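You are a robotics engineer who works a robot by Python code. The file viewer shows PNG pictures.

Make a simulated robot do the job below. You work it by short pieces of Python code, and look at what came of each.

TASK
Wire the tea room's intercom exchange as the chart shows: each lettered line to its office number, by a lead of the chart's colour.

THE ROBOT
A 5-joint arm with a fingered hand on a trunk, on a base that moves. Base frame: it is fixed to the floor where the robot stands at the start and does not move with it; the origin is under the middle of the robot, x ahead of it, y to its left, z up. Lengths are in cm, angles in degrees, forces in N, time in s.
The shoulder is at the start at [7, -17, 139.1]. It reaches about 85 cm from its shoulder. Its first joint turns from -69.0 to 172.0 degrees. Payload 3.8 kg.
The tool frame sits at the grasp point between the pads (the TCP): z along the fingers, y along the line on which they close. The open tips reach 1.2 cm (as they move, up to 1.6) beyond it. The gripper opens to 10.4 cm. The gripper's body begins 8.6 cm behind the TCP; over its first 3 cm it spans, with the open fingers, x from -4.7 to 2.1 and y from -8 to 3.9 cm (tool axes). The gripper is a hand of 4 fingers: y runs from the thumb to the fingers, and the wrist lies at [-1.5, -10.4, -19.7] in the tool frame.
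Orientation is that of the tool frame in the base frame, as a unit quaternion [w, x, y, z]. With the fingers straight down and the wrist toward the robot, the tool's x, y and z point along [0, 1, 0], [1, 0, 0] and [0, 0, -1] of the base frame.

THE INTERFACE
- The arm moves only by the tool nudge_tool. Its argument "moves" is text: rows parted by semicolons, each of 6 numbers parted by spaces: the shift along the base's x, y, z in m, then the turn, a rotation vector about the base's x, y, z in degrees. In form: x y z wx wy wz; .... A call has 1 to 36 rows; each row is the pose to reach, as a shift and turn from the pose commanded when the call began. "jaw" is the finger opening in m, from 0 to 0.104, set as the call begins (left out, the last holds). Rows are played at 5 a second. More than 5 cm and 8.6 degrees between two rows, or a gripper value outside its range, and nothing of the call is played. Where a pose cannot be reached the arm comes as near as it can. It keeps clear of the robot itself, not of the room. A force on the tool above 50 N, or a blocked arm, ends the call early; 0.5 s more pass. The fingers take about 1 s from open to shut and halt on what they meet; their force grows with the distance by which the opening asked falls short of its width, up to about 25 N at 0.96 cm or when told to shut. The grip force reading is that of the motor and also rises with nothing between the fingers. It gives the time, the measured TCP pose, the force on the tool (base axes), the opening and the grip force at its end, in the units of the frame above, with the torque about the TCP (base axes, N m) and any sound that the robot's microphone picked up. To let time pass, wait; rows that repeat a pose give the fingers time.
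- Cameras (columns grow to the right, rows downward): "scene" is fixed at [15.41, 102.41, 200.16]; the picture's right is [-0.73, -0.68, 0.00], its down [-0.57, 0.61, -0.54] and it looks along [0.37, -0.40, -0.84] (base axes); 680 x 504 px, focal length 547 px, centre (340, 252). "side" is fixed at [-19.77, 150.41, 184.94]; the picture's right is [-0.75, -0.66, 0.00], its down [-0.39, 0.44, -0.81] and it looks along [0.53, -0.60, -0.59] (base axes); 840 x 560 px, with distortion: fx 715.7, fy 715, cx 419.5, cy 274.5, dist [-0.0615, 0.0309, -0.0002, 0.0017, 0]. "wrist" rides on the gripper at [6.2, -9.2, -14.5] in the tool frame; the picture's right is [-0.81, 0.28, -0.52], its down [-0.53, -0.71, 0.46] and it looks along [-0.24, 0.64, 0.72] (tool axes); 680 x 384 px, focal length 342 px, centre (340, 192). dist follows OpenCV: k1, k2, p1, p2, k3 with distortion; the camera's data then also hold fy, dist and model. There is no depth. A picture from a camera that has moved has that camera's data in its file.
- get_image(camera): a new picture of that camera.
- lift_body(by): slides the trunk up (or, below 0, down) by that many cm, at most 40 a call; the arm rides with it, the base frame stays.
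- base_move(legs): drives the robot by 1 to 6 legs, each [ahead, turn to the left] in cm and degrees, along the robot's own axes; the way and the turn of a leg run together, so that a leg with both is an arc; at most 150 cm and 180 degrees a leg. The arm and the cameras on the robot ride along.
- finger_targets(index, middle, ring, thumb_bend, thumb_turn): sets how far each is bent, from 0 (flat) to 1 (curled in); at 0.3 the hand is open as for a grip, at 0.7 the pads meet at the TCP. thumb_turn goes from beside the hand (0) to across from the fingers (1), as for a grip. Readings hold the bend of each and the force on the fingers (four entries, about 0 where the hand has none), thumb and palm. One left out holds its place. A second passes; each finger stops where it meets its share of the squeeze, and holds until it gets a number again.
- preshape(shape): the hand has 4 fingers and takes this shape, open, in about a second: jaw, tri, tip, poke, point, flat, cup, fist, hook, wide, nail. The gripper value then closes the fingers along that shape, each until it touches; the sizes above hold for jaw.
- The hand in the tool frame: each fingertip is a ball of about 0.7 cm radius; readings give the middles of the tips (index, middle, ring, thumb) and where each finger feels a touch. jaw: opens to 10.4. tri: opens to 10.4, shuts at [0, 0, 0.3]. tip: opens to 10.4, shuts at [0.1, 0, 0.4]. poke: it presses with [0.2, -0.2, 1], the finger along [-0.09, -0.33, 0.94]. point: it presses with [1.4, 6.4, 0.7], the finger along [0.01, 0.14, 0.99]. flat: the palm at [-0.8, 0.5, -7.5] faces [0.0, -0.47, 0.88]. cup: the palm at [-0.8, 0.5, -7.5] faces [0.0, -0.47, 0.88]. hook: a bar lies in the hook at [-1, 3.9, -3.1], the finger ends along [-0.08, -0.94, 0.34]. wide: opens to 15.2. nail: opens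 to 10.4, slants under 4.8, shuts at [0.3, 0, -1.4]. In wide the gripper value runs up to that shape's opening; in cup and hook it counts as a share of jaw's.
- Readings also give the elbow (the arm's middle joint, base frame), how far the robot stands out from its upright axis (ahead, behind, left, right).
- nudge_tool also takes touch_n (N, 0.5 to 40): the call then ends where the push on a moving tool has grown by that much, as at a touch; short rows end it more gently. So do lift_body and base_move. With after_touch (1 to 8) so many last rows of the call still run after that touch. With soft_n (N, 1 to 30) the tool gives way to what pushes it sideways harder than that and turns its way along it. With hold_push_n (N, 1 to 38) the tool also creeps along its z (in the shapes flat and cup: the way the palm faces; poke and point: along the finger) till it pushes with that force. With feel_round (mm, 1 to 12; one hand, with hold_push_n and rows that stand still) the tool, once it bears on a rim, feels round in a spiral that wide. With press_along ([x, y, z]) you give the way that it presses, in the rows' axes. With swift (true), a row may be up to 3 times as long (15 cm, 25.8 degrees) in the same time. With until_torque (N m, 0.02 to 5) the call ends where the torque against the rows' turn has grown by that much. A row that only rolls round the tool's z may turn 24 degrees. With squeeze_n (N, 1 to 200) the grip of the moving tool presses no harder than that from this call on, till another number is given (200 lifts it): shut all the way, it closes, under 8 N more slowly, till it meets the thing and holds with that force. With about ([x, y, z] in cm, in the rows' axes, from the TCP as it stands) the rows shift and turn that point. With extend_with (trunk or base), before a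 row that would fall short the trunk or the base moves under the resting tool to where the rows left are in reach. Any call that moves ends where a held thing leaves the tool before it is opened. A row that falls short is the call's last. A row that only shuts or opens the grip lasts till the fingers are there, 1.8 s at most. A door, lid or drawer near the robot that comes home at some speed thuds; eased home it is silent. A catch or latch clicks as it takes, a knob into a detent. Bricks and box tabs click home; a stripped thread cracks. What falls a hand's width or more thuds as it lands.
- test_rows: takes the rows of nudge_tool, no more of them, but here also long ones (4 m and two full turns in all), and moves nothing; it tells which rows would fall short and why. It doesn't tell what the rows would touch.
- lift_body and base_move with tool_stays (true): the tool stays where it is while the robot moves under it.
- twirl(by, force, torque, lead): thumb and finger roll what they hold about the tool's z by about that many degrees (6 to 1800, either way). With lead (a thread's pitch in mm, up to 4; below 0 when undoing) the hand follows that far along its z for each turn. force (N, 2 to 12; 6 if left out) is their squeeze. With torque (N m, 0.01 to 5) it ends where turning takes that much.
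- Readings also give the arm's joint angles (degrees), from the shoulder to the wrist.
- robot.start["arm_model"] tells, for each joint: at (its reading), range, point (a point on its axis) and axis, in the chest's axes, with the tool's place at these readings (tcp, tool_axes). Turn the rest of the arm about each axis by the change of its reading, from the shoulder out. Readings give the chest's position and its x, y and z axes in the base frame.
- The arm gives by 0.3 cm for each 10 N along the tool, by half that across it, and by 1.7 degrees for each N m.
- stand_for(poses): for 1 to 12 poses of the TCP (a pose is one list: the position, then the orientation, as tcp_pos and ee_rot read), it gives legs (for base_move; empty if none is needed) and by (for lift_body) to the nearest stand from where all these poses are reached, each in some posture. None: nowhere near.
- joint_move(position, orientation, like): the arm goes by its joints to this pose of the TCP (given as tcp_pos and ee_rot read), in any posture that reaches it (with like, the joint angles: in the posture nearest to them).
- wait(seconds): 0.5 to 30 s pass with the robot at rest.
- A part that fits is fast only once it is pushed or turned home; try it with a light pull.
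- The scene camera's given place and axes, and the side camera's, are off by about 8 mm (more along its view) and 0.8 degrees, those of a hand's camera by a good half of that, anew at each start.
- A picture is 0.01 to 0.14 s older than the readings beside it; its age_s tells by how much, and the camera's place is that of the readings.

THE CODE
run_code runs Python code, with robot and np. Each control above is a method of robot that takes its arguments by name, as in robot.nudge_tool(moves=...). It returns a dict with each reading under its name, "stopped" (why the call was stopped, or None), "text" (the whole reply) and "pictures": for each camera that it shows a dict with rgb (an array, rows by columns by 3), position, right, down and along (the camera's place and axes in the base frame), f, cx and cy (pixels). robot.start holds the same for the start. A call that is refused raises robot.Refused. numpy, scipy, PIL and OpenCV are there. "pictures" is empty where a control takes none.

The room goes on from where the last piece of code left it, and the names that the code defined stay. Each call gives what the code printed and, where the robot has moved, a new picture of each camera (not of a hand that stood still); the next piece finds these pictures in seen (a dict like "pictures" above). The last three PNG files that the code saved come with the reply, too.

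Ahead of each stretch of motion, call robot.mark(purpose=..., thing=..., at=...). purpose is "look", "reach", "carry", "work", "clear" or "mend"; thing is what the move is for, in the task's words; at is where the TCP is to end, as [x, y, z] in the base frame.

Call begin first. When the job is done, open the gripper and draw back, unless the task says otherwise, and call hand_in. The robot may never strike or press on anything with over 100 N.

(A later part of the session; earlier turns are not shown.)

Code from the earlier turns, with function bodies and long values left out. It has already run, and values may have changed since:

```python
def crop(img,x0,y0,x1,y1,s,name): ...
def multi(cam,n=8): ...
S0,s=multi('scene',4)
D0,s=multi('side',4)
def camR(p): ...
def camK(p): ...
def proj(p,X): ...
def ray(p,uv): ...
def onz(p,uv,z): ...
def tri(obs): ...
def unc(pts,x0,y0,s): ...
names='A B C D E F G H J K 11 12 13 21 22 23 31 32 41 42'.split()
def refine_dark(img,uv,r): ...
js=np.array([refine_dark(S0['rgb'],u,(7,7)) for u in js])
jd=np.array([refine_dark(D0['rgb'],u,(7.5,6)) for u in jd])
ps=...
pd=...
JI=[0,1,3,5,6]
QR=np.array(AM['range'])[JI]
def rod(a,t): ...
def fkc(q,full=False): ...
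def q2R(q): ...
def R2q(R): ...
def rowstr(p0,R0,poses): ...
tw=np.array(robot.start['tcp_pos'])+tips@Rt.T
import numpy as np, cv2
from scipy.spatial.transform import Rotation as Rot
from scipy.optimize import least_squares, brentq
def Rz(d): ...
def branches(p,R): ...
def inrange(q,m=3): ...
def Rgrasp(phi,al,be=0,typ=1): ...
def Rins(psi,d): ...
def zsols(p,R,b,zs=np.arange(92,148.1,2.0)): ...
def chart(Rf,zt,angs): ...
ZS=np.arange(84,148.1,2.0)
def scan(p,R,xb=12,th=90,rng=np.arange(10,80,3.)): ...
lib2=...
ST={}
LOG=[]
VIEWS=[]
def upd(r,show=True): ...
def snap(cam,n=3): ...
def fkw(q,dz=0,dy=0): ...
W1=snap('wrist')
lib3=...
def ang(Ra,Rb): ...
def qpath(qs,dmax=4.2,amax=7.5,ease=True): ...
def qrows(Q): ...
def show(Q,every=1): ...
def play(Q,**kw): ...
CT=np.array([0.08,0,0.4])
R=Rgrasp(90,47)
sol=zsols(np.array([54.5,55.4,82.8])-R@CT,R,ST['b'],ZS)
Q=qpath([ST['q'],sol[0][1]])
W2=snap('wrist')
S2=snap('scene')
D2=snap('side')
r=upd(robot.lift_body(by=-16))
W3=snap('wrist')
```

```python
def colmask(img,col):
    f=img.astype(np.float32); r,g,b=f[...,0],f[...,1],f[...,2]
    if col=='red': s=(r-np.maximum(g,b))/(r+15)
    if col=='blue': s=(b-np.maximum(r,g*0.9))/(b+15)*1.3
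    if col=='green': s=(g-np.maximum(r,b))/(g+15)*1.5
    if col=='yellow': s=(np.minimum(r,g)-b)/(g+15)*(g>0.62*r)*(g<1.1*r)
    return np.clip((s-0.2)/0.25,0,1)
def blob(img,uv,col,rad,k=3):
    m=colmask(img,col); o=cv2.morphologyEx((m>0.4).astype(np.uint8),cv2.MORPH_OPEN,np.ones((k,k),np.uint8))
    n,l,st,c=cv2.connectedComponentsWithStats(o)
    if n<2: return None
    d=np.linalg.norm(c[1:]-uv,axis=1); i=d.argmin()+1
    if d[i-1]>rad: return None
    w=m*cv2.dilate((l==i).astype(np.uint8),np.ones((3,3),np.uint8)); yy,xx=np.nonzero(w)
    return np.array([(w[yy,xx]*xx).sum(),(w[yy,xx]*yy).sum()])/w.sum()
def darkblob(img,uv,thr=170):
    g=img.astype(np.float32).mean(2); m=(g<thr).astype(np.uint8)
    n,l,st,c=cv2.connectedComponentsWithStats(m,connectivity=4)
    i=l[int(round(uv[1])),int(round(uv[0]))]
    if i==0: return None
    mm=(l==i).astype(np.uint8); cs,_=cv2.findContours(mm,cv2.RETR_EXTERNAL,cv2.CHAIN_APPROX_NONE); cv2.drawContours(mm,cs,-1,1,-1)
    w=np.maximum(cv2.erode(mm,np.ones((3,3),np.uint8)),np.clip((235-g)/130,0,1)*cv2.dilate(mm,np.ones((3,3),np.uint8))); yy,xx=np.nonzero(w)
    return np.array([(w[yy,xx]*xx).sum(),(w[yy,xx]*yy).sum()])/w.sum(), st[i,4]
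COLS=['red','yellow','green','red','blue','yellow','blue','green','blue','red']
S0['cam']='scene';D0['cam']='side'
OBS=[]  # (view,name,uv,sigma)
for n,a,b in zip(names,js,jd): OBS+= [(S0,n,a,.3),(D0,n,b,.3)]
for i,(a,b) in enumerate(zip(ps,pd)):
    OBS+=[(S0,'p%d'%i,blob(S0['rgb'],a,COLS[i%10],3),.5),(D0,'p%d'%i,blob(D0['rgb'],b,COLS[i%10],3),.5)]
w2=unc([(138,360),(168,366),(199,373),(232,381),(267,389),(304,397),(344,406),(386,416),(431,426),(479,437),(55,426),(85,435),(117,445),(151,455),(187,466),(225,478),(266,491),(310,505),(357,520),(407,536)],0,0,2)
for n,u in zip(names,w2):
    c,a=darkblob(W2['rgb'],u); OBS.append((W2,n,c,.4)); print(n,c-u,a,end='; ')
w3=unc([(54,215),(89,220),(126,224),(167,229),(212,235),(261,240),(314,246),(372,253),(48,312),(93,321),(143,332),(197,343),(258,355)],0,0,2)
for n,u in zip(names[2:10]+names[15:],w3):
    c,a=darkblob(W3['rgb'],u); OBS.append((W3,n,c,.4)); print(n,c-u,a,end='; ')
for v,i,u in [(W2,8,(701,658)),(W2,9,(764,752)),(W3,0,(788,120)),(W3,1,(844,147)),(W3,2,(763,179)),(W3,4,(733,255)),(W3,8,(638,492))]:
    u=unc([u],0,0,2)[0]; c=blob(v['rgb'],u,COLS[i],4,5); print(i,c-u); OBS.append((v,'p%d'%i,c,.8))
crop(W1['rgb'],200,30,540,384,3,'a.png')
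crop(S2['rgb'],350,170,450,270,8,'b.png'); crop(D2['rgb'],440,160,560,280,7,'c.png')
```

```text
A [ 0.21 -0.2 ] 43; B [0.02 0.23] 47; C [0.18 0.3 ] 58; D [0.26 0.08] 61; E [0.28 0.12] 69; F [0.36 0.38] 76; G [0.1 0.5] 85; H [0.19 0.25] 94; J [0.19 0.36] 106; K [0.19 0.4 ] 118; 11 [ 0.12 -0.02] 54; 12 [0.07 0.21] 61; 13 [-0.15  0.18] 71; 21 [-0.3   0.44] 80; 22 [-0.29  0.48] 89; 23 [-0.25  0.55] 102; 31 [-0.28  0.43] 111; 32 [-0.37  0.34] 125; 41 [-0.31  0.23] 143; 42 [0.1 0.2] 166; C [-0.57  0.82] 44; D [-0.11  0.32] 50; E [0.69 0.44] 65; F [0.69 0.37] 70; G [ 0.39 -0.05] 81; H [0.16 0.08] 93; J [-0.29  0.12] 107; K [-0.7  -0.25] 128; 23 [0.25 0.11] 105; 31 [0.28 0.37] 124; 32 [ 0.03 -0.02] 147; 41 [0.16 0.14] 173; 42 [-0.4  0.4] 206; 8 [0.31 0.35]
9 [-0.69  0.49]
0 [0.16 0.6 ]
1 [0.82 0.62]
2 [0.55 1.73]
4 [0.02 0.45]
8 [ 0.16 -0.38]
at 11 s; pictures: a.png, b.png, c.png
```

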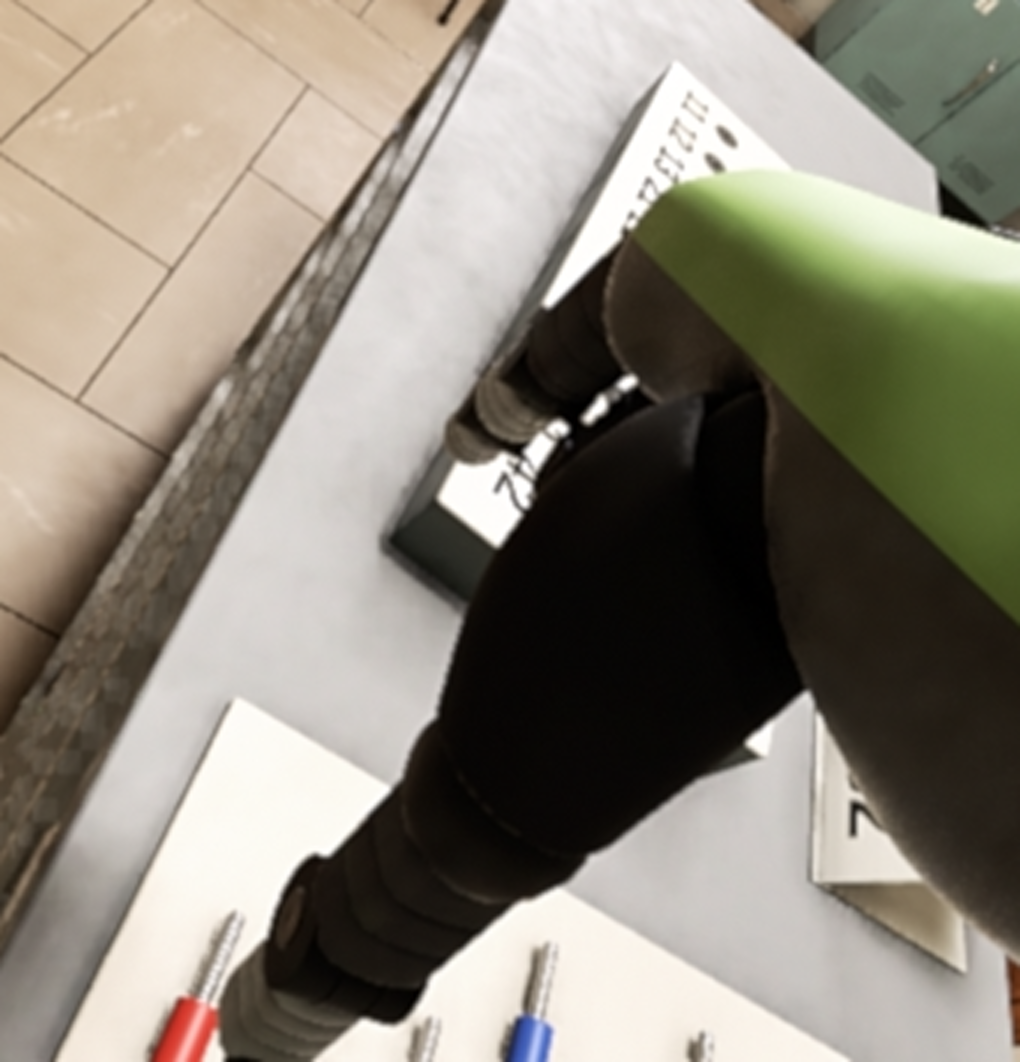

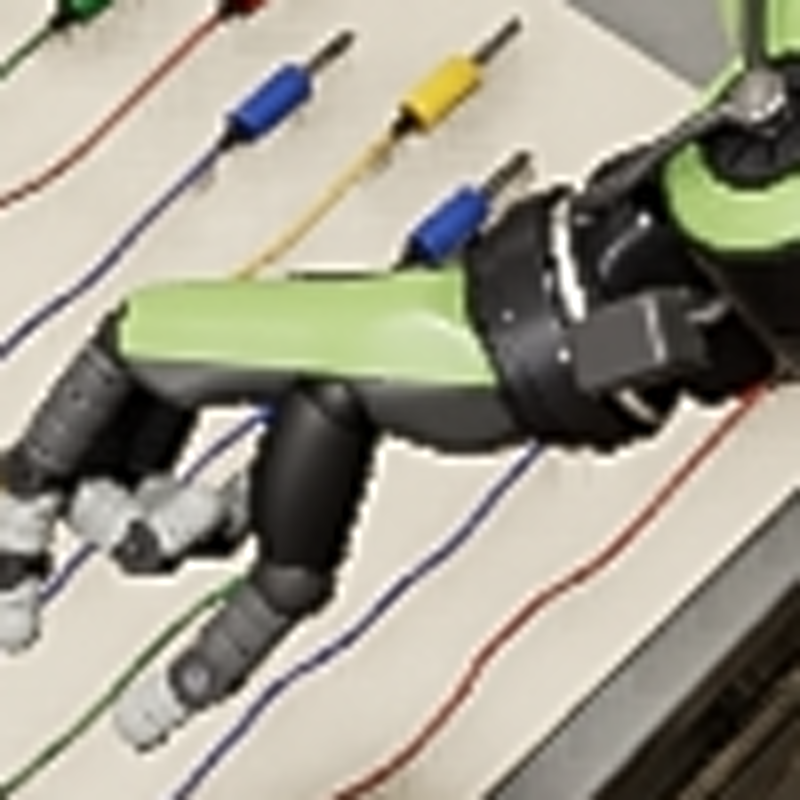

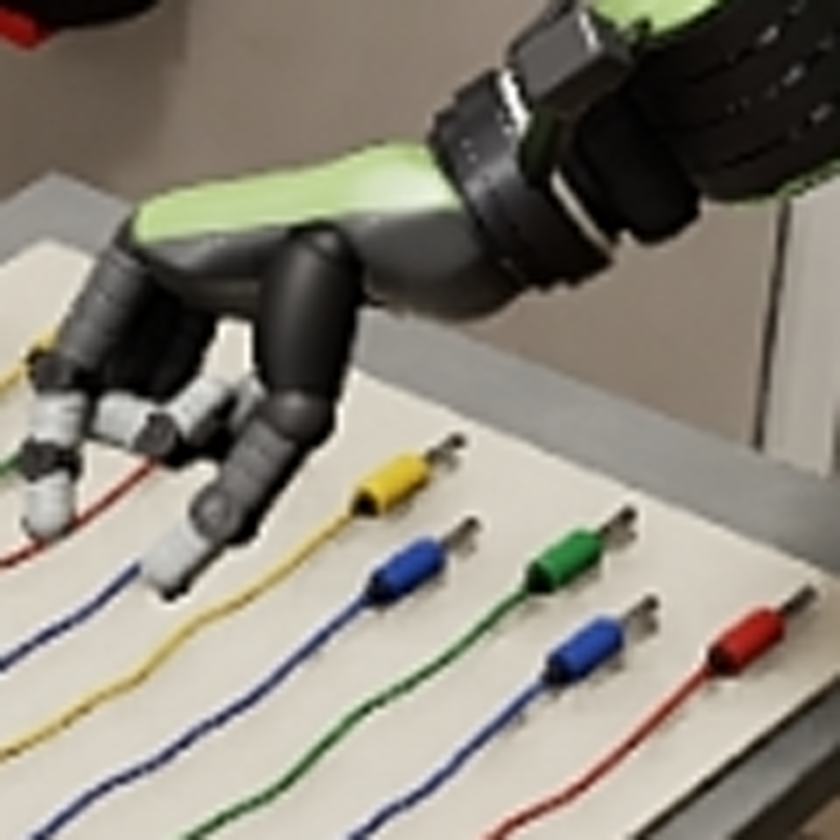

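```python
cn=['matFL','matFR','matNR','matNL','tabFR','tabNR','panFR']
for n,a,b in zip(cn[:4],cs_:=unc([(69,535),(644,85),(1100,384),(533,940)],200,110,4),unc([(35,441),(629,96),(1123,314),(556,754)],290,170,4)): OBS+=[(S0,n,a,.7),(D0,n,b,.7)]
for n,a,b in zip(['chTL','chTR','chBR','panFL','panFR','panNR'],unc([(62,575),(728,67),(901,358),(195,970),(964,413),(1166,642)],0,200,4),unc([(61,434),(734,78),(874,470),(115,935),(948,475),(1175,649)],90,200,4)): OBS+=[(S0,n,a,.7),(D0,n,b,.7)]
OBS.append((D0,'panNL',unc([(311,1184)],90,200,4)[0],.7))
for n,u in zip(['11','12','panNL','panNR','matNL','chBR'],unc([(727,135),(714,161),(675,61),(436,500),(236,698),(813,882)],200,30,3)): OBS.append((W1,n,u,.7))
for n,u in zip(['chTL','chTR','chBR','panFL','panFR','panNR'],unc([(163,95),(573,61),(616,371),(155,326),(551,403),(396,641)],0,0,2)): OBS.append((W2,n,u,.7))
for n,u in zip(['chBR','panFR','panNR','matNL','matFL','panFL'],unc([(562,208),(467,213),(214,471),(419,632),(706,116),(14,180)],0,0,2)): OBS.append((W3,n,u,.7))
KN=[]
def tipw(v): return v['tp']+v['tips']@v['tR'].T
KN+=[(S0,tw[0],unc([(157,470)],570,0,8)[0],.8),(S0,tw[3],unc([(481,607)],570,0,8)[0],.8),(D0,tw[0],unc([(113,468)],640,0,4)[0],.8),(D0,tw[3],unc([(274,509)],640,0,4)[0],.8)]
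KN+=[(S2,tipw(S2)[0],unc([(14,626)],350,170,8)[0],.8),(S2,tipw(S2)[3],unc([(143,722)],350,170,8)[0],.8),(D2,tipw(D2)[0],unc([(48,516)],440,160,7)[0],.8),(D2,tipw(D2)[3],unc([(165,570)],440,160,7)[0],.8)]
KN+=[(W3,tipw(W3)[0],unc([(683,440)],0,0,2)[0],1.5),(W3,tipw(W3)[3],unc([(632,572)],0,0,2)[0],2.5),(W1,tipw(W1)[0],unc([(473,435)],200,30,3)[0],1.5)]
lib4=r'''
CAL={'scene':np.zeros(6),'side':np.zeros(6),'wrist':np.zeros(6)}
def cal(v,c=None):
    c=CAL[v['cam']] if c is None else c
    R=camR(v); o={k:v[k] for k in v if k in('f','fy','cx','cy','dist','rgb','cam')}
    o['position']=v['position']+c[:3]@R; R2=Rot.from_rotvec(c[3:],degrees=True).as_matrix()@R
    o['right'],o['down'],o['along']=R2
    return o
'''
exec(lib4)
def ba():
    free=sorted({n for v,n,u,s in OBS if n not in names})
    X0=[]
    for n in free:
        o=[(cal(v),u) for v,m,u,s in OBS if m==n]; X0.append(tri(o)[0])
    views=[]
    for v in [o[0] for o in OBS]+[k[0] for k in KN]:
        if not any(v is w for w in views): views.append(v)
    wv=[v for v in views if v['cam']=='wrist']
    def unpack(x):
        C={'scene':x[0:6],'side':x[6:12],'wrist':x[12:18]}; x0,y0,z0,th,pitch,row=x[18:24]
        u=np.array([np.sin(np.radians(th)),np.cos(np.radians(th)),0]); w=np.array([u[1],-u[0],0])
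        Pt={n:np.array([x0,y0,z0])-u*pitch*(i%10)+w*row*(i<10) for i,n in enumerate(names)}
        for i,n in enumerate(free): Pt[n]=x[24+3*i:27+3*i]
        return C,Pt,x[24+3*len(free):].reshape(-1,6)
    def res(x):
        C,Pt,E=unpack(x); r=[]
        for v in views:
            c=C[v['cam']].copy()
            for k,w in enumerate(wv):
                if w is v: c=c+E[k]
            cv=cal(v,c); o=[(Pt[n],u,s) for w,n,u,s in OBS if w is v]+[(X,u,s) for w,X,u,s in KN if w is v]
            r.append(((proj(cv,[a[0] for a in o])-np.array([a[1] for a in o]))/np.array([a[2] for a in o])[:,None]).ravel())
        r+=[C['scene']/[.6,.6,1,.6,.6,.6],C['side']/[.6,.6,1,.6,.6,.6],C['wrist']/[.35,.35,.5,.35,.35,.35],(E/[.03,.03,.03,.06,.06,.06]).ravel()]
        pz=np.array([Pt['p%d'%i][2] for i in range(20)]); r.append((pz-pz.mean())/.1)
        return np.concatenate(r)
    x=np.r_[CAL['scene'],CAL['side'],CAL['wrist'],64.5,120,86.5,5.1,4.5,8.5,np.ravel(X0),np.zeros(6*len(wv))]
    s=least_squares(res,x,loss='soft_l1',f_scale=1.5)
    C,Pt,E=unpack(s.x); cov=np.linalg.inv(s.jac.T@s.jac); sd=np.sqrt(np.diag(cov))
    print('cost',s.cost,len(s.fun)); print(C); print('grid',s.x[18:24],'sd',sd[18:24],'wrist sd',sd[12:18]); print(E)
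    for v,n,u,sg in OBS:
        e=proj(cal(v,C[v['cam']]),Pt[n])[0]-u
        if np.linalg.norm(e)>1.3: print('big',v['cam'],n,e)
    for v,X,u,sg in KN: print('kn',v['cam'],proj(cal(v,C[v['cam']]),X)[0]-u,end='; ')
    return C,Pt
C,PT=ba(); CAL.update(C)
print()
for n in sorted(PT): 
    if n not in names: print(n,PT[n])
```

```text
cost 21.495305916041183 396
{'scene': array([-0.02, -0.32,  0.06, -0.43,  0.05, -0.36]), 'side': array([ 0.42, -0.31, -0.52, -0.35, -0.07, -0.41]), 'wrist': array([ 0.35,  0.32, -0.16,  0.24,  0.04,  0.15])}
grid [ 65.63 119.13  87.15   5.75   4.49   8.49] sd [0.12 0.23 0.12 0.09 0.01 0.03] wrist sd [0.06 0.07 0.11 0.09 0.08 0.09]
[[ 0.    0.   -0.01  0.01  0.   -0.01]
 [ 0.02  0.01  0.   -0.01 -0.05  0.03]
 [-0.01 -0.01  0.01  0.01  0.05 -0.01]]
big wrist panFL [1.35 0.22]
kn scene [ 0.16 -0.1 ]; kn scene [ 0.27 -0.18]; kn side [-0.16  0.39]; kn side [0.01 0.38]; kn scene [ 0.08 -0.35]; kn scene [ 0.04 -0.43]; kn side [0.1  0.17]; kn side [ 0.35 -0.04]; kn wrist [1.01 2.1 ]; kn wrist [3.05 3.42]; kn wrist [-1.15 -0.73]; 
chBR [82.18 72.92 82.38]
chTL [ 89.13 112.97 105.46]
chTR [ 89.87  73.12 105.41]
matFL [93.9  65.45 83.03]
matFR [93.19  9.94 83.27]
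matNL [52.23 65.75 82.87]
matNR [52.    9.58 82.29]
p0 [90.97 58.47 83.9 ]
p1 [87.01 54.13 83.86]
p10 [90.72 21.14 83.91]
p11 [86.64 16.56 83.92]
p12 [82.79 21.11 83.91]
p13 [78.74 16.82 83.91]
p14 [74.82 21.16 83.91]
p15 [70.74 16.74 83.91]
p16 [66.85 21.27 83.9 ]
p17 [62.81 16.85 83.91]
p18 [58.87 21.26 83.92]
p19 [54.81 17.05 83.9 ]
p2 [83.01 58.57 83.88]
p3 [79.04 54.17 83.91]
p4 [75.05 58.68 83.93]
p5 [71.04 54.32 83.9 ]
p6 [67.15 58.65 83.91]
p7 [63.1  54.33 83.92]
p8 [59.12 58.82 83.98]
p9 [55.15 54.47 83.93]
panFL [ 78.66 121.53  87.04]
panFR [74.07 74.03 87.09]
panNL [ 60.02 123.23  87.04]
panNR [55.3  75.84 86.86]
at 11 s; pictures: none, as the robot has not moved
```

```python
c3=cal(W3); c2=cal(W2); c1=cal(W1)
print(onz(c3,unc([(545,478),(603,485),(675,497),(703,502)],0,0,2),83.9))
print(np.linalg.norm(PT['p8']-c3['position']), ((PT['p8']-c3['position'])@c3['along']))
print('red W2',onz(c2,unc([(683,735),(737,745),(793,757)],0,0,2),83.9))
print('red W1',onz(c1,unc([(238,912),(200,1000)],200,30,3),83.9))
crop(W3['rgb'],260,215,370,275,10,'a.png'); crop(W3['rgb'],70,110,210,200,8,'b.png')
```

```text
[[59.15 63.19 83.9 ]
 [59.22 60.52 83.9 ]
 [59.15 57.36 83.9 ]
 [59.11 56.19 83.9 ]]
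27.800163880830233 27.418109617252334
red W2 [[55.08 58.74 83.9 ]
 [55.27 55.87 83.9 ]
 [55.38 53.   83.9 ]]
red W1 [[55.24 58.84 83.9 ]
 [55.19 56.04 83.9 ]]
at 11 s; pictures: a.png, b.png
```

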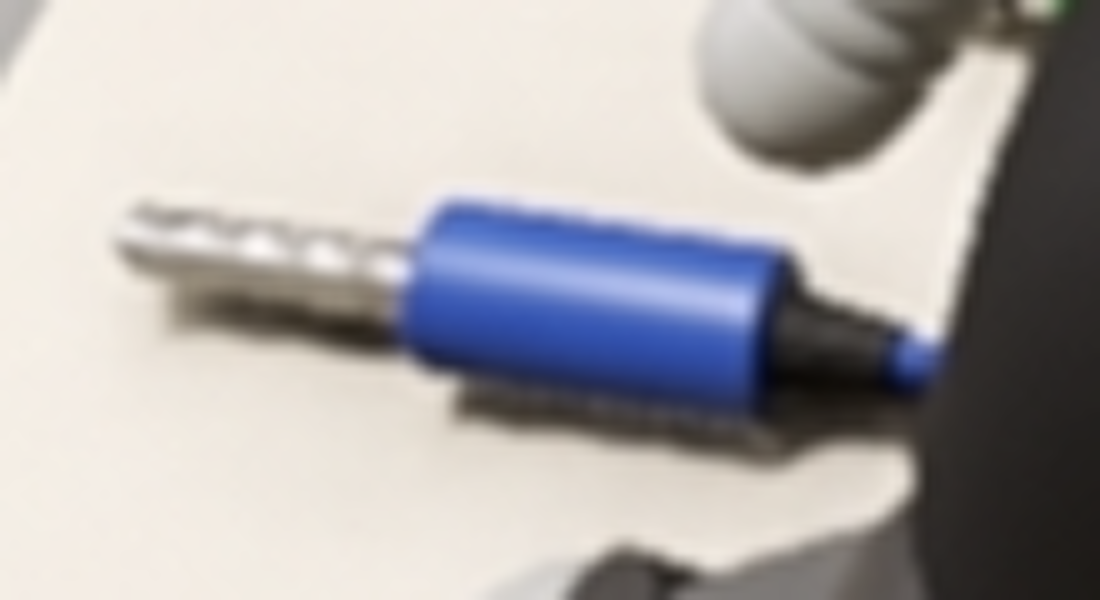

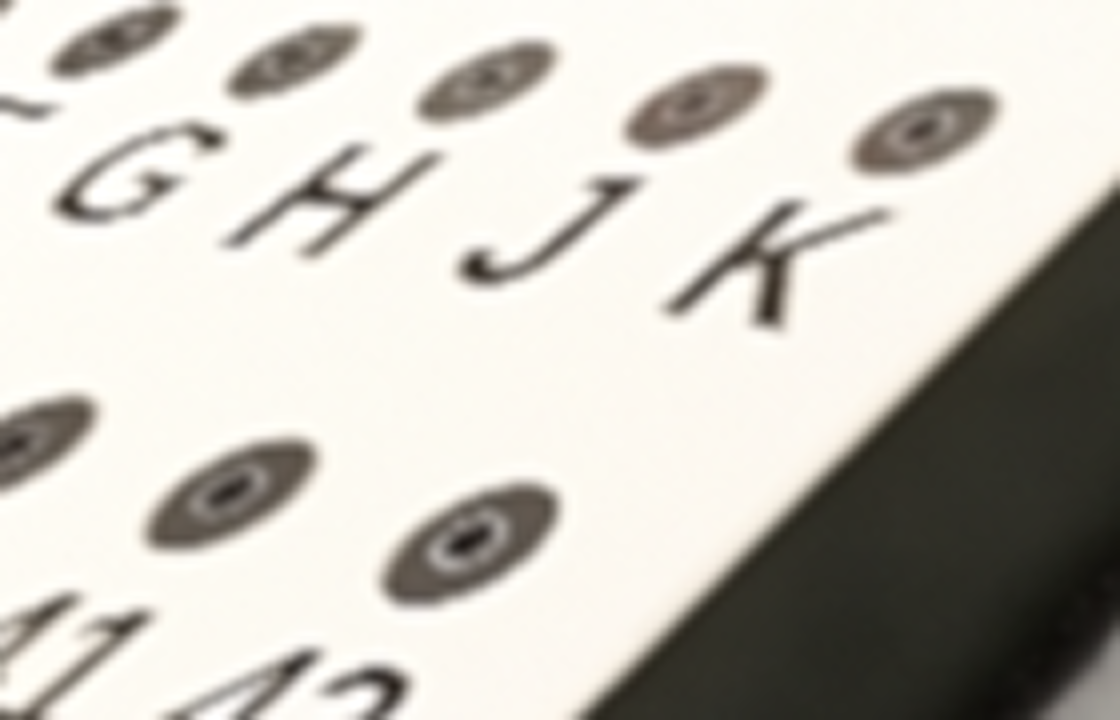

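```python
lib5=r'''
def pinch_t(): return (ST['tips'][0]+ST['tips'][3])/2
def pinch_w(): return ST['p']+ST['R']@pinch_t()
def line(p1,R1=None,step=1.5,**kw):
    p0,R0=ST['p'],ST['R']; R1=R0 if R1 is None else R1
    n=int(max(1,np.ceil(np.linalg.norm(np.array(p1)-p0)/step),np.ceil(ang(R1,R0)/5)))
    w=Rot.from_matrix(R1@R0.T).as_rotvec()
    return upd(robot.nudge_tool(moves=rowstr(p0,R0,[(p0+(np.array(p1)-p0)*t,Rot.from_rotvec(w*t).as_matrix()@R0) for t in np.arange(1,n+1)/n]),**kw))
'''
exec(lib5)
R=Rgrasp(90.5,47); tgt=np.array([55.19,54.45,83.9])
print(ang(R,ST['R']))
r=line(tgt+[0,0,3.0]-R@pinch_t(),R,step=1.0)
print(pinch_w(),ang(R,ST['R']))
W4=snap('wrist'); VIEWS.append(W4)
```

```text
0.43814240823262735
t11.3 p[54.83 54.69 90.53] q[-23.   61.  127.2 -80.8 143.4] b[11.17 11.48 90.8 ] z123.36 F[-0.7  0.  -0.6] w2.83 g0.1 
   > out of reach, approached as far as the arm can: row 2 (row 2: the arm can't take that pose from this posture; short by 0.9 cm and 0.0 degrees)
   > joints allow a turn about the tool's z of: [0.0, 0.0]
[54.75 54.89 90.29] 0.5273171482417494
at 11 s; pictures: scene, wrist, side
```

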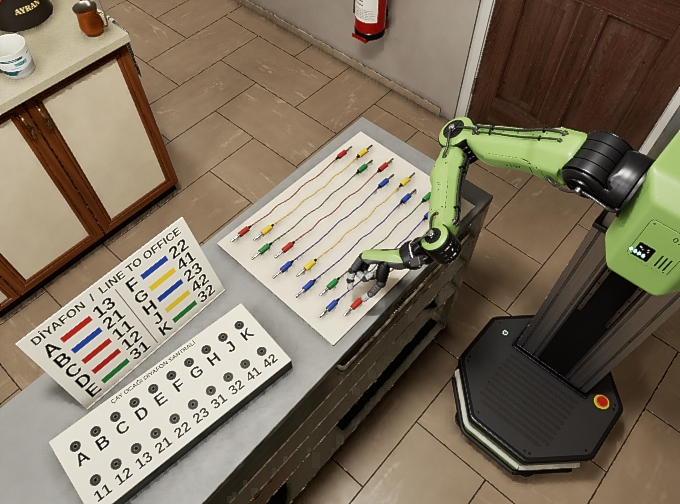

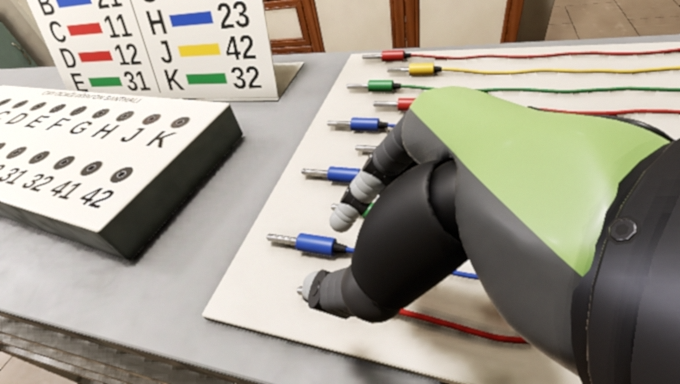

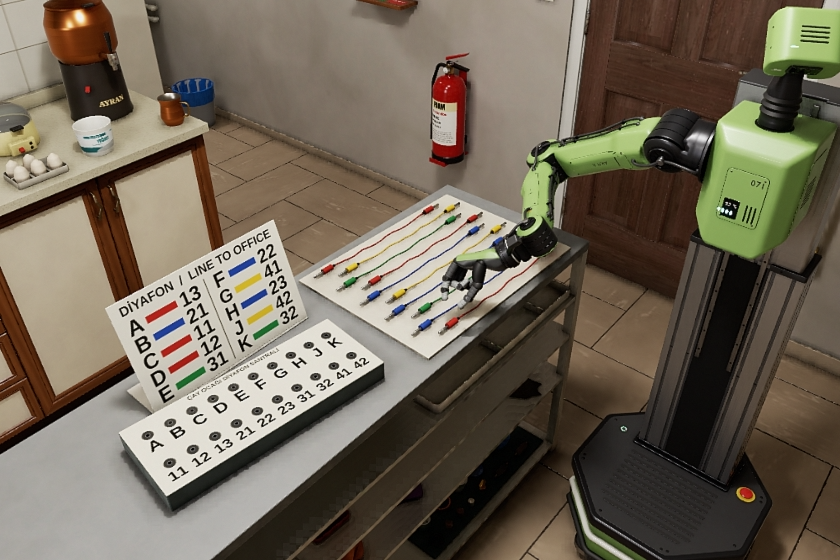

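```python
lib6=r'''
def fkm(q,dz=0,dy=0):
    """model pose, tied to the measured pose at the present joints"""
    p0,R0=fkw(ST['q']); p,R=fkw(q,dz,dy)
    return p+ST['p']-p0, (ST['R']@R0.T)@R
def lim(q,m=6): return np.maximum(0,QR[:,0]+m-q)+np.maximum(0,q-QR[:,1]+m)
def solve(P,c,ofun,q0=None,dz=0.,dy=0.,freez=False,freey=False,wq=0.002,wz=0.0,wy=0.0,wp=20):
    """tool point c to world P; ofun(R) gives weighted orientation residuals"""
    q0=ST['q'] if q0 is None else np.array(q0,float)
    p0,R0=fkw(ST['q']); dp=ST['p']-p0; dR=ST['R']@R0.T
    hy=np.array([np.cos(np.radians(ST['b'][2])),np.sin(np.radians(ST['b'][2])),0])
    def res(x):
        p,R=fkw(x[:5],x[5] if freez else dz); p=p+dp+hy*(x[6] if freey else dy); R=dR@R
        return np.r_[(p+R@c-P)*wp,ofun(R),(x[:5]-q0)*wq,lim(x[:5])*2,(x[5]-dz)*(wz if freez else 1),(x[6]-dy)*(wy if freey else 1)]
    s=least_squares(res,np.r_[q0,dz,dy],method='lm'); x=s.x
    return x[:5],x[5],x[6],s.cost
def o_full(Rt,w=(1,1,1)):
    return lambda R: Rot.from_matrix(R@Rt.T).as_rotvec(degrees=True)*np.array(w)
def psi_of(R): return np.degrees(np.arctan2(R[1,2],R[0,2]))
def o_down(d,psi=None,w=5,wpsi=0.05):
    def f(R):
        v=R@d; return np.r_[np.degrees(v[:2])*w,(v[2]+1)*20,0 if psi is None else (psi_of(R)-psi)*wpsi]
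    return f
'''
exec(lib6)
R=Rgrasp(90.5,47)
q,dz,dy,c=solve(tgt,pinch_t(),o_full(R),dz=-7,freez=True); print(q,dz,c)
r=play(qpath([ST['q'],q])); print(pinch_w(),ang(R,ST['R']))
r=upd(robot.lift_body(by=float(85.4-pinch_w()[2]))); print(pinch_w(),ang(R,ST['R']))
W5=snap('wrist'); VIEWS.append(W5)
crop(W5['rgb'],220,170,420,340,5,'a.png')
```

```text
[-25.76  64.29 127.42 -79.52 147.3 ] -6.451872156731214 7.063719793473415e-05
t11.9 p[55.2  54.33 90.49] q[-25.3  63.6 127.5 -79.9 146.7] b[11.17 11.48 90.8 ] z123.36 F[-0.1 -0.1  0.4] w2.83 g0.0 
   > joints allow a turn about the tool's z of: [0.0, 0.0]
[55.12 54.53 90.25] 0.4634338737902193
t13.1 p[55.13 54.22 85.78] q[-25.4  63.8 127.5 -79.9 146.9] b[11.17 11.48 90.8 ] z118.54 F[0.  0.4 0.3] w2.83 g0.0 
[55.05 54.42 85.54] 0.4713070326017587
at 13 s; pictures: scene, wrist, side, a.png
```

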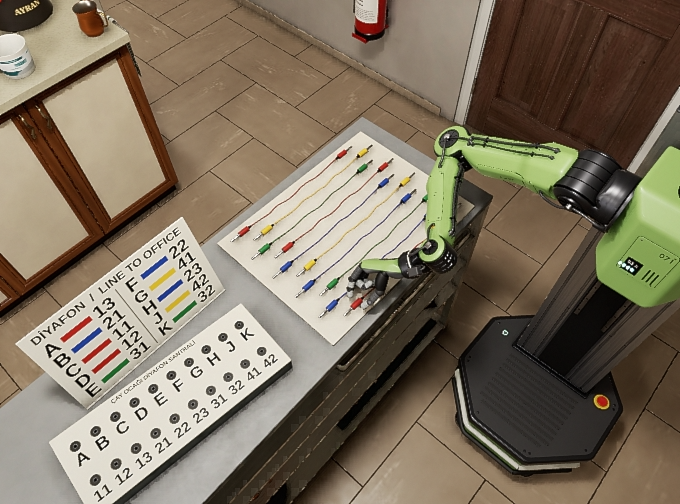

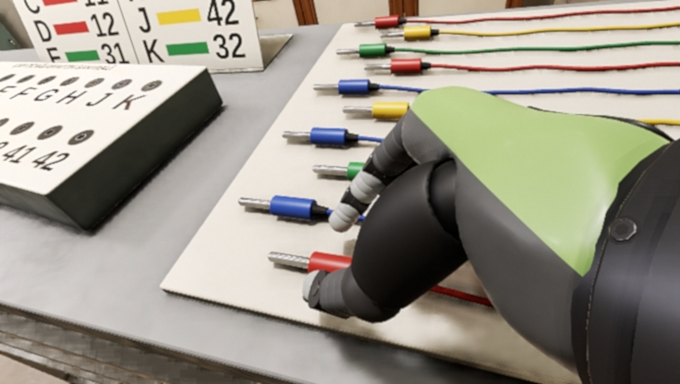

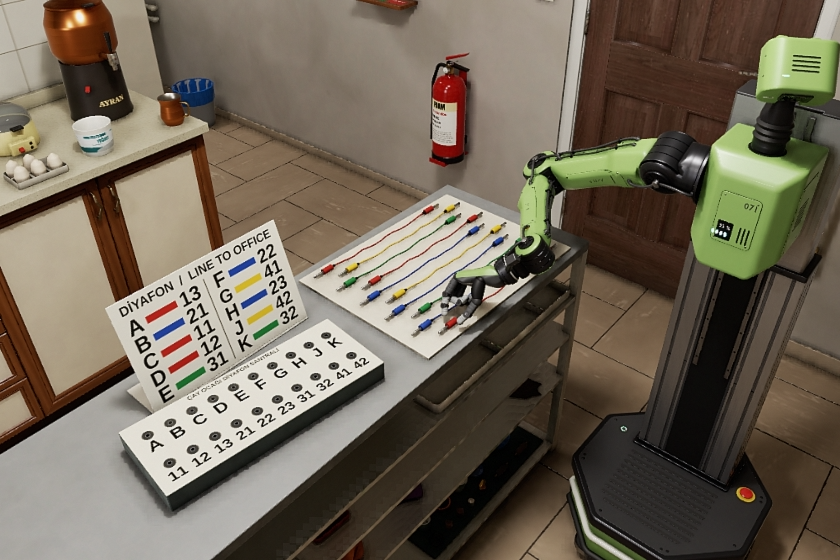

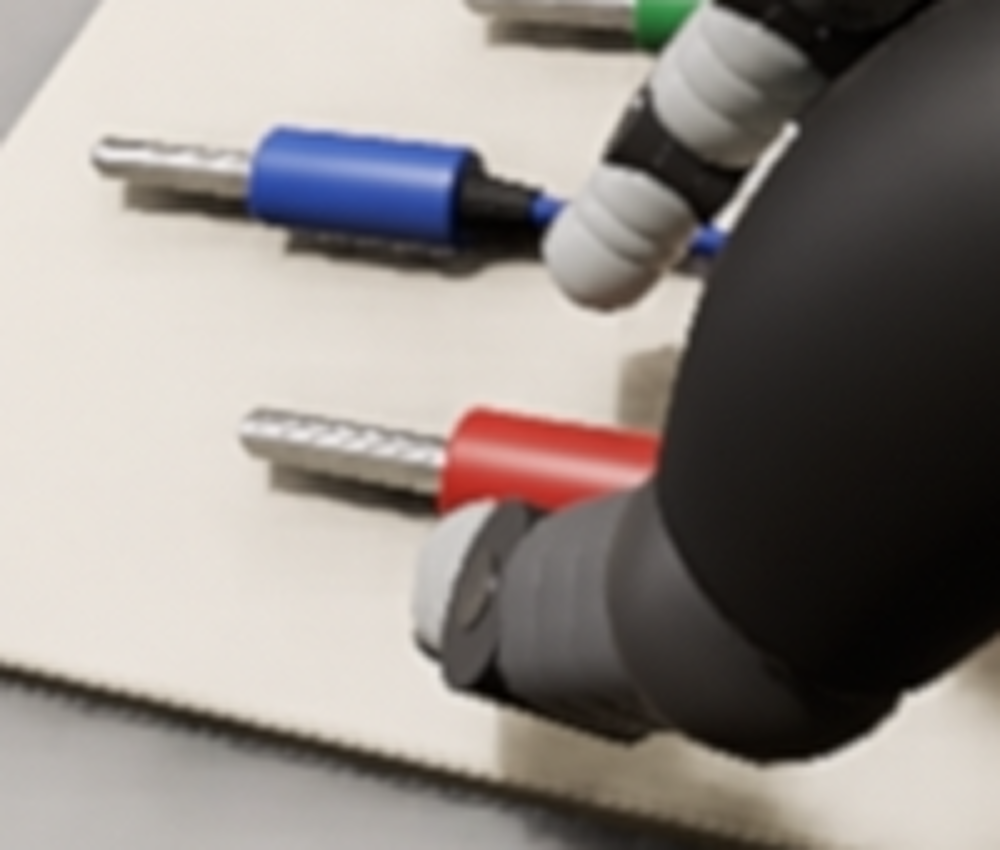

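```python
print(onz(cal(W5),unc([(240,432),(445,466)],220,170,5),83.9))
r=upd(robot.lift_body(by=-2.0,touch_n=2.5)); print(pinch_w(),ST['tips'],r['finger forces'])
W6=snap('wrist'); VIEWS.append(W6)
crop(W6['rgb'],220,170,420,340,5,'a.png')
```

```text
[[55.15 58.9  83.9 ]
 [55.16 56.19 83.9 ]]
t14.9 p[55.23 54.27 84.16] q[-25.6  64.1 127.6 -80.  147.3] b[11.17 11.48 90.8 ] z116.67 F[0.7 0.1 0.5] w2.87 g0.0 STOP: the force on the tool changed by as much as was asked; the commanded pose is now the measured one
   > touch: [[-0.6, 2.21, 1.07], -, -, [-0.5, -2.33, 1.1]]
   > stopped: the force on the tool changed by as much as was asked; the commanded pose is now the measured one
[55.15 54.47 83.92] [[-0.02  2.1   0.33]
 [-0.88 -0.35 -4.69]
 [-2.52 -0.7  -5.53]
 [-0.02 -2.26  0.29]] [0.2, 0.1, 0.0, 0.0, 0.5, 0.0]
at 15 s; pictures: scene, wrist, side, a.png
```

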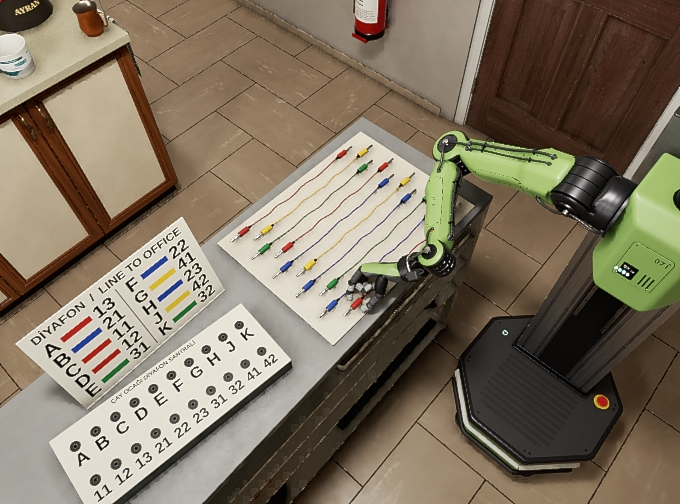

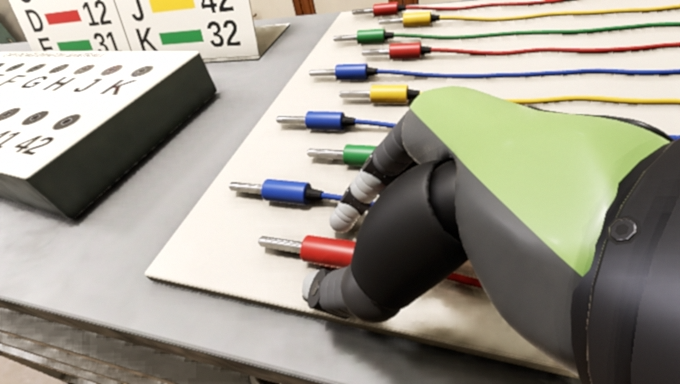

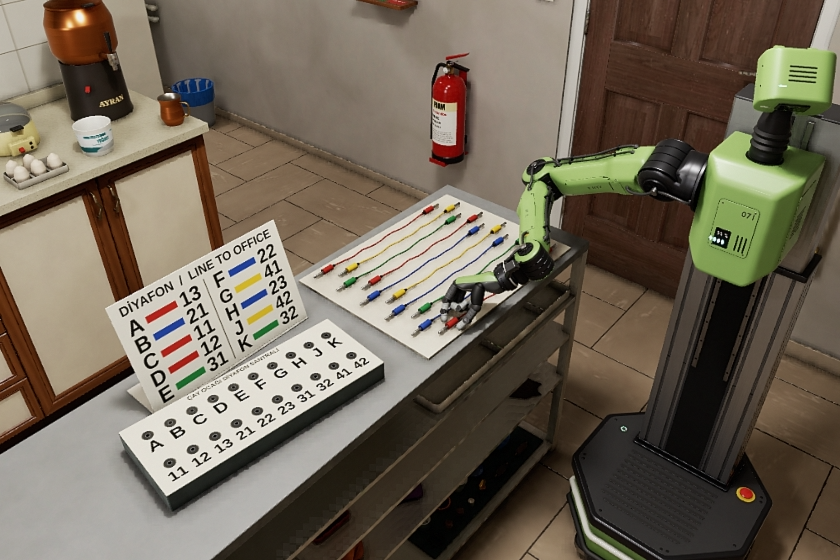

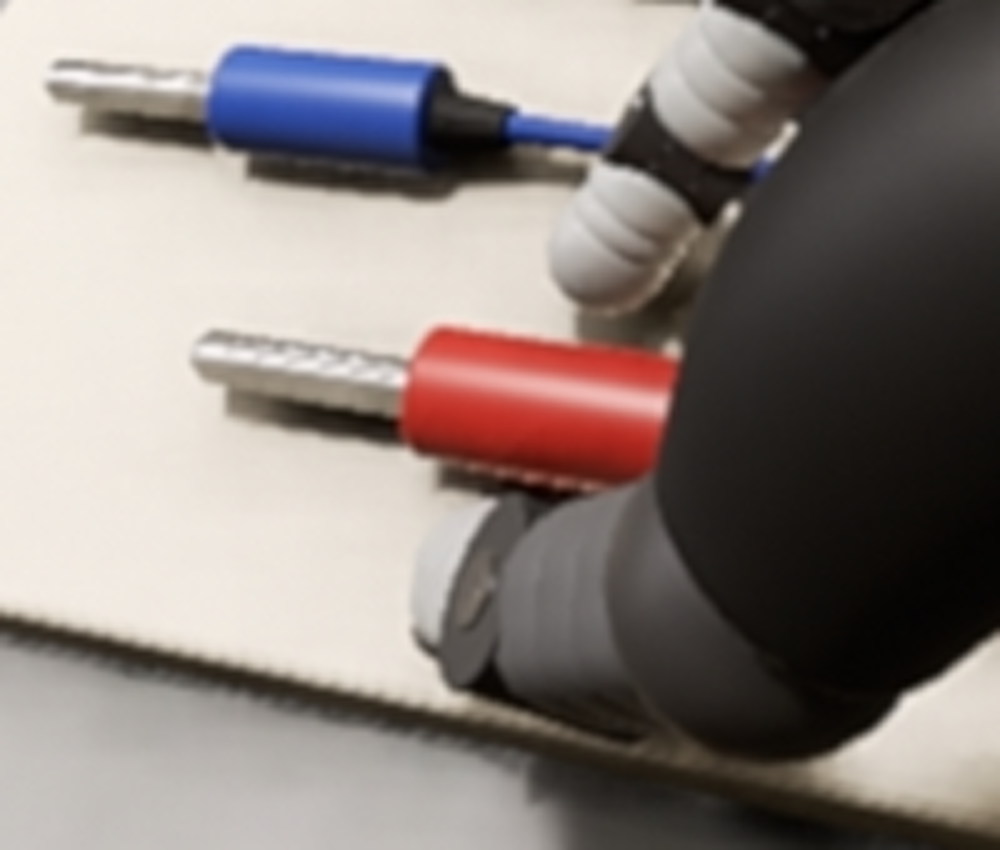

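```python
r=upd(robot.nudge_tool(moves='0 0 0 0 0 0',jaw=0.0)); print(pinch_w(),ST['tips'],r['finger forces'],r['bend'])
W7=snap('wrist'); VIEWS.append(W7)
crop(W7['rgb'],220,170,420,340,5,'a.png')
```

```text
t15.6 p[55.21 54.26 84.16] q[-25.6  64.1 127.7 -80.1 147.3] b[11.17 11.48 90.8 ] z116.67 F[-0.1  0.3  0.9] w1.37 g0.0 
   > mean force: [0.04, 0.52, 1.1]
   > touch: [[-0.18, 0.9, 0.75], -, -, [-0.46, -1.74, 1.07]]
   > joints allow a turn about the tool's z of: [0.0, 0.0]
[55.05 54.52 83.88] [[-0.03  1.28  0.47]
 [-0.88 -0.35 -4.69]
 [-2.52 -0.7  -5.53]
 [ 0.02 -1.59  0.3 ]] [0.4, 0.0, 0.0, 0.1, 1.1, 0.0] [0.64, 0.93, 0.95, 0.63, 1.0]
at 16 s; pictures: scene, wrist, side, a.png
```

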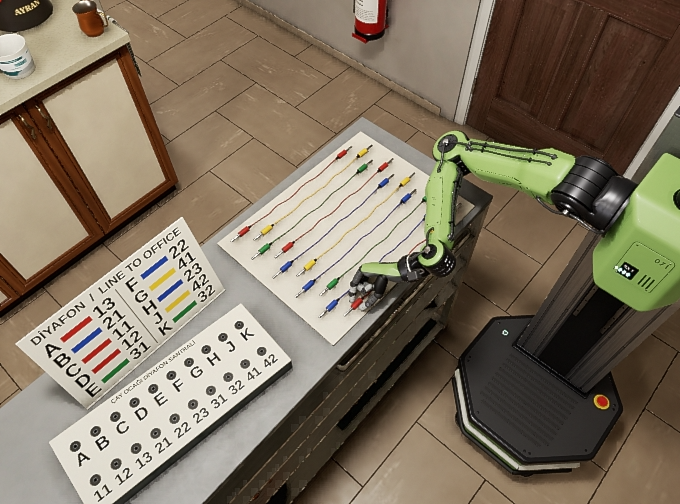

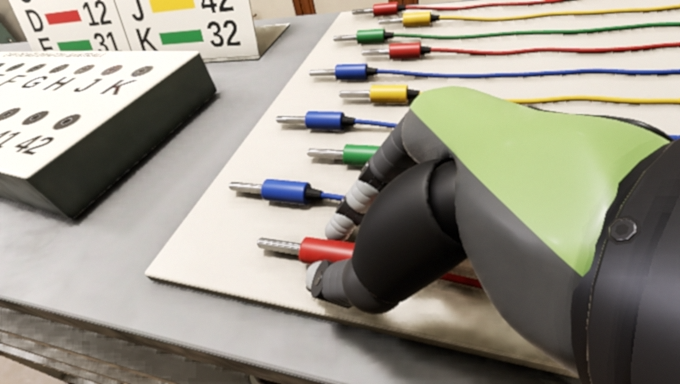

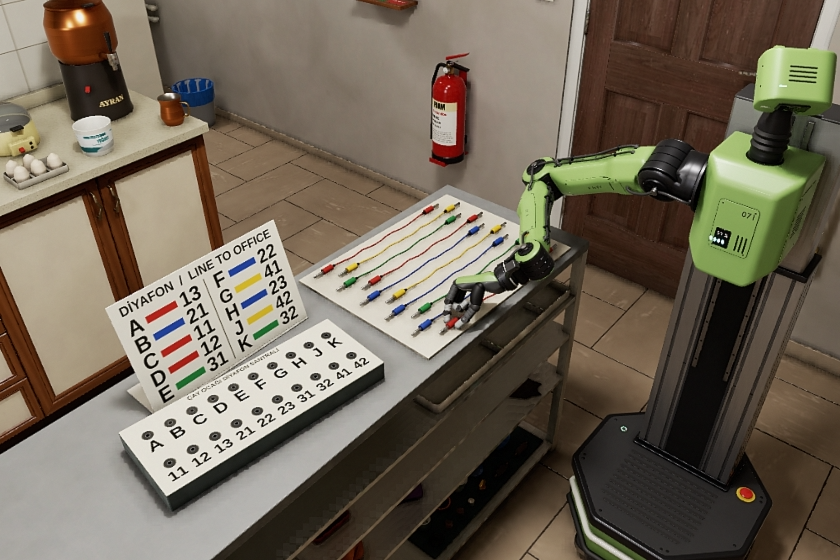

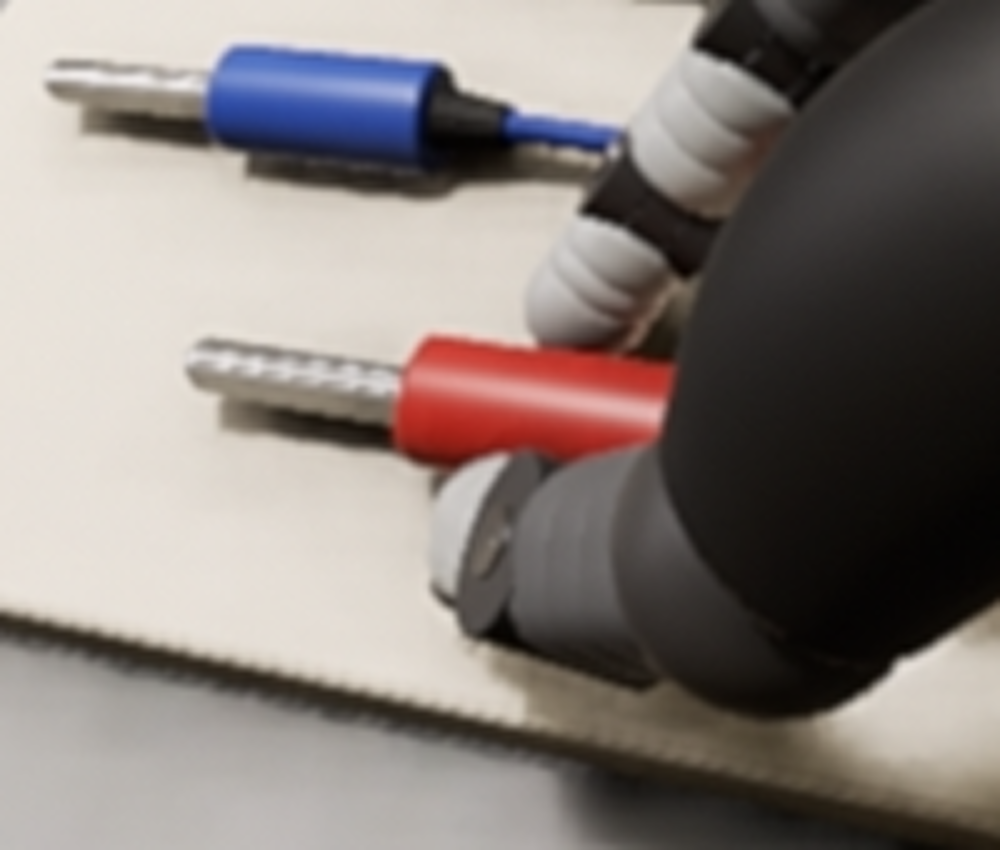

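```python
r=upd(robot.wait(seconds=0.5)); print(pinch_w(),ST['tips'],r['finger forces'],r['bend'])
W7=snap('wrist'); VIEWS.append(W7)
crop(W7['rgb'],220,170,420,340,5,'a.png')
```

```text
t16.1 p[55.2  54.27 84.15] q[-25.6  64.1 127.7 -80.  147.3] b[11.17 11.48 90.8 ] z116.67 F[0.1 0.2 2.2] w0.97 g15.5 
   > mean force: [0.27, -0.46, 1.34]
   > touch: [[-0.03, 0.5, 0.48], -, -, [0.02, -1.02, 0.37]]
[54.92 54.62 83.94] [[ 0.09  0.95  0.45]
 [-0.89 -0.31 -4.96]
 [-2.48 -0.69 -5.72]
 [ 0.13 -1.51  0.34]] [14.8, 0.0, 0.1, 0.1, 14.7, 0.0] [0.68, 0.94, 0.96, 0.64, 1.0]
at 16 s; pictures: scene, wrist, side, a.png
```

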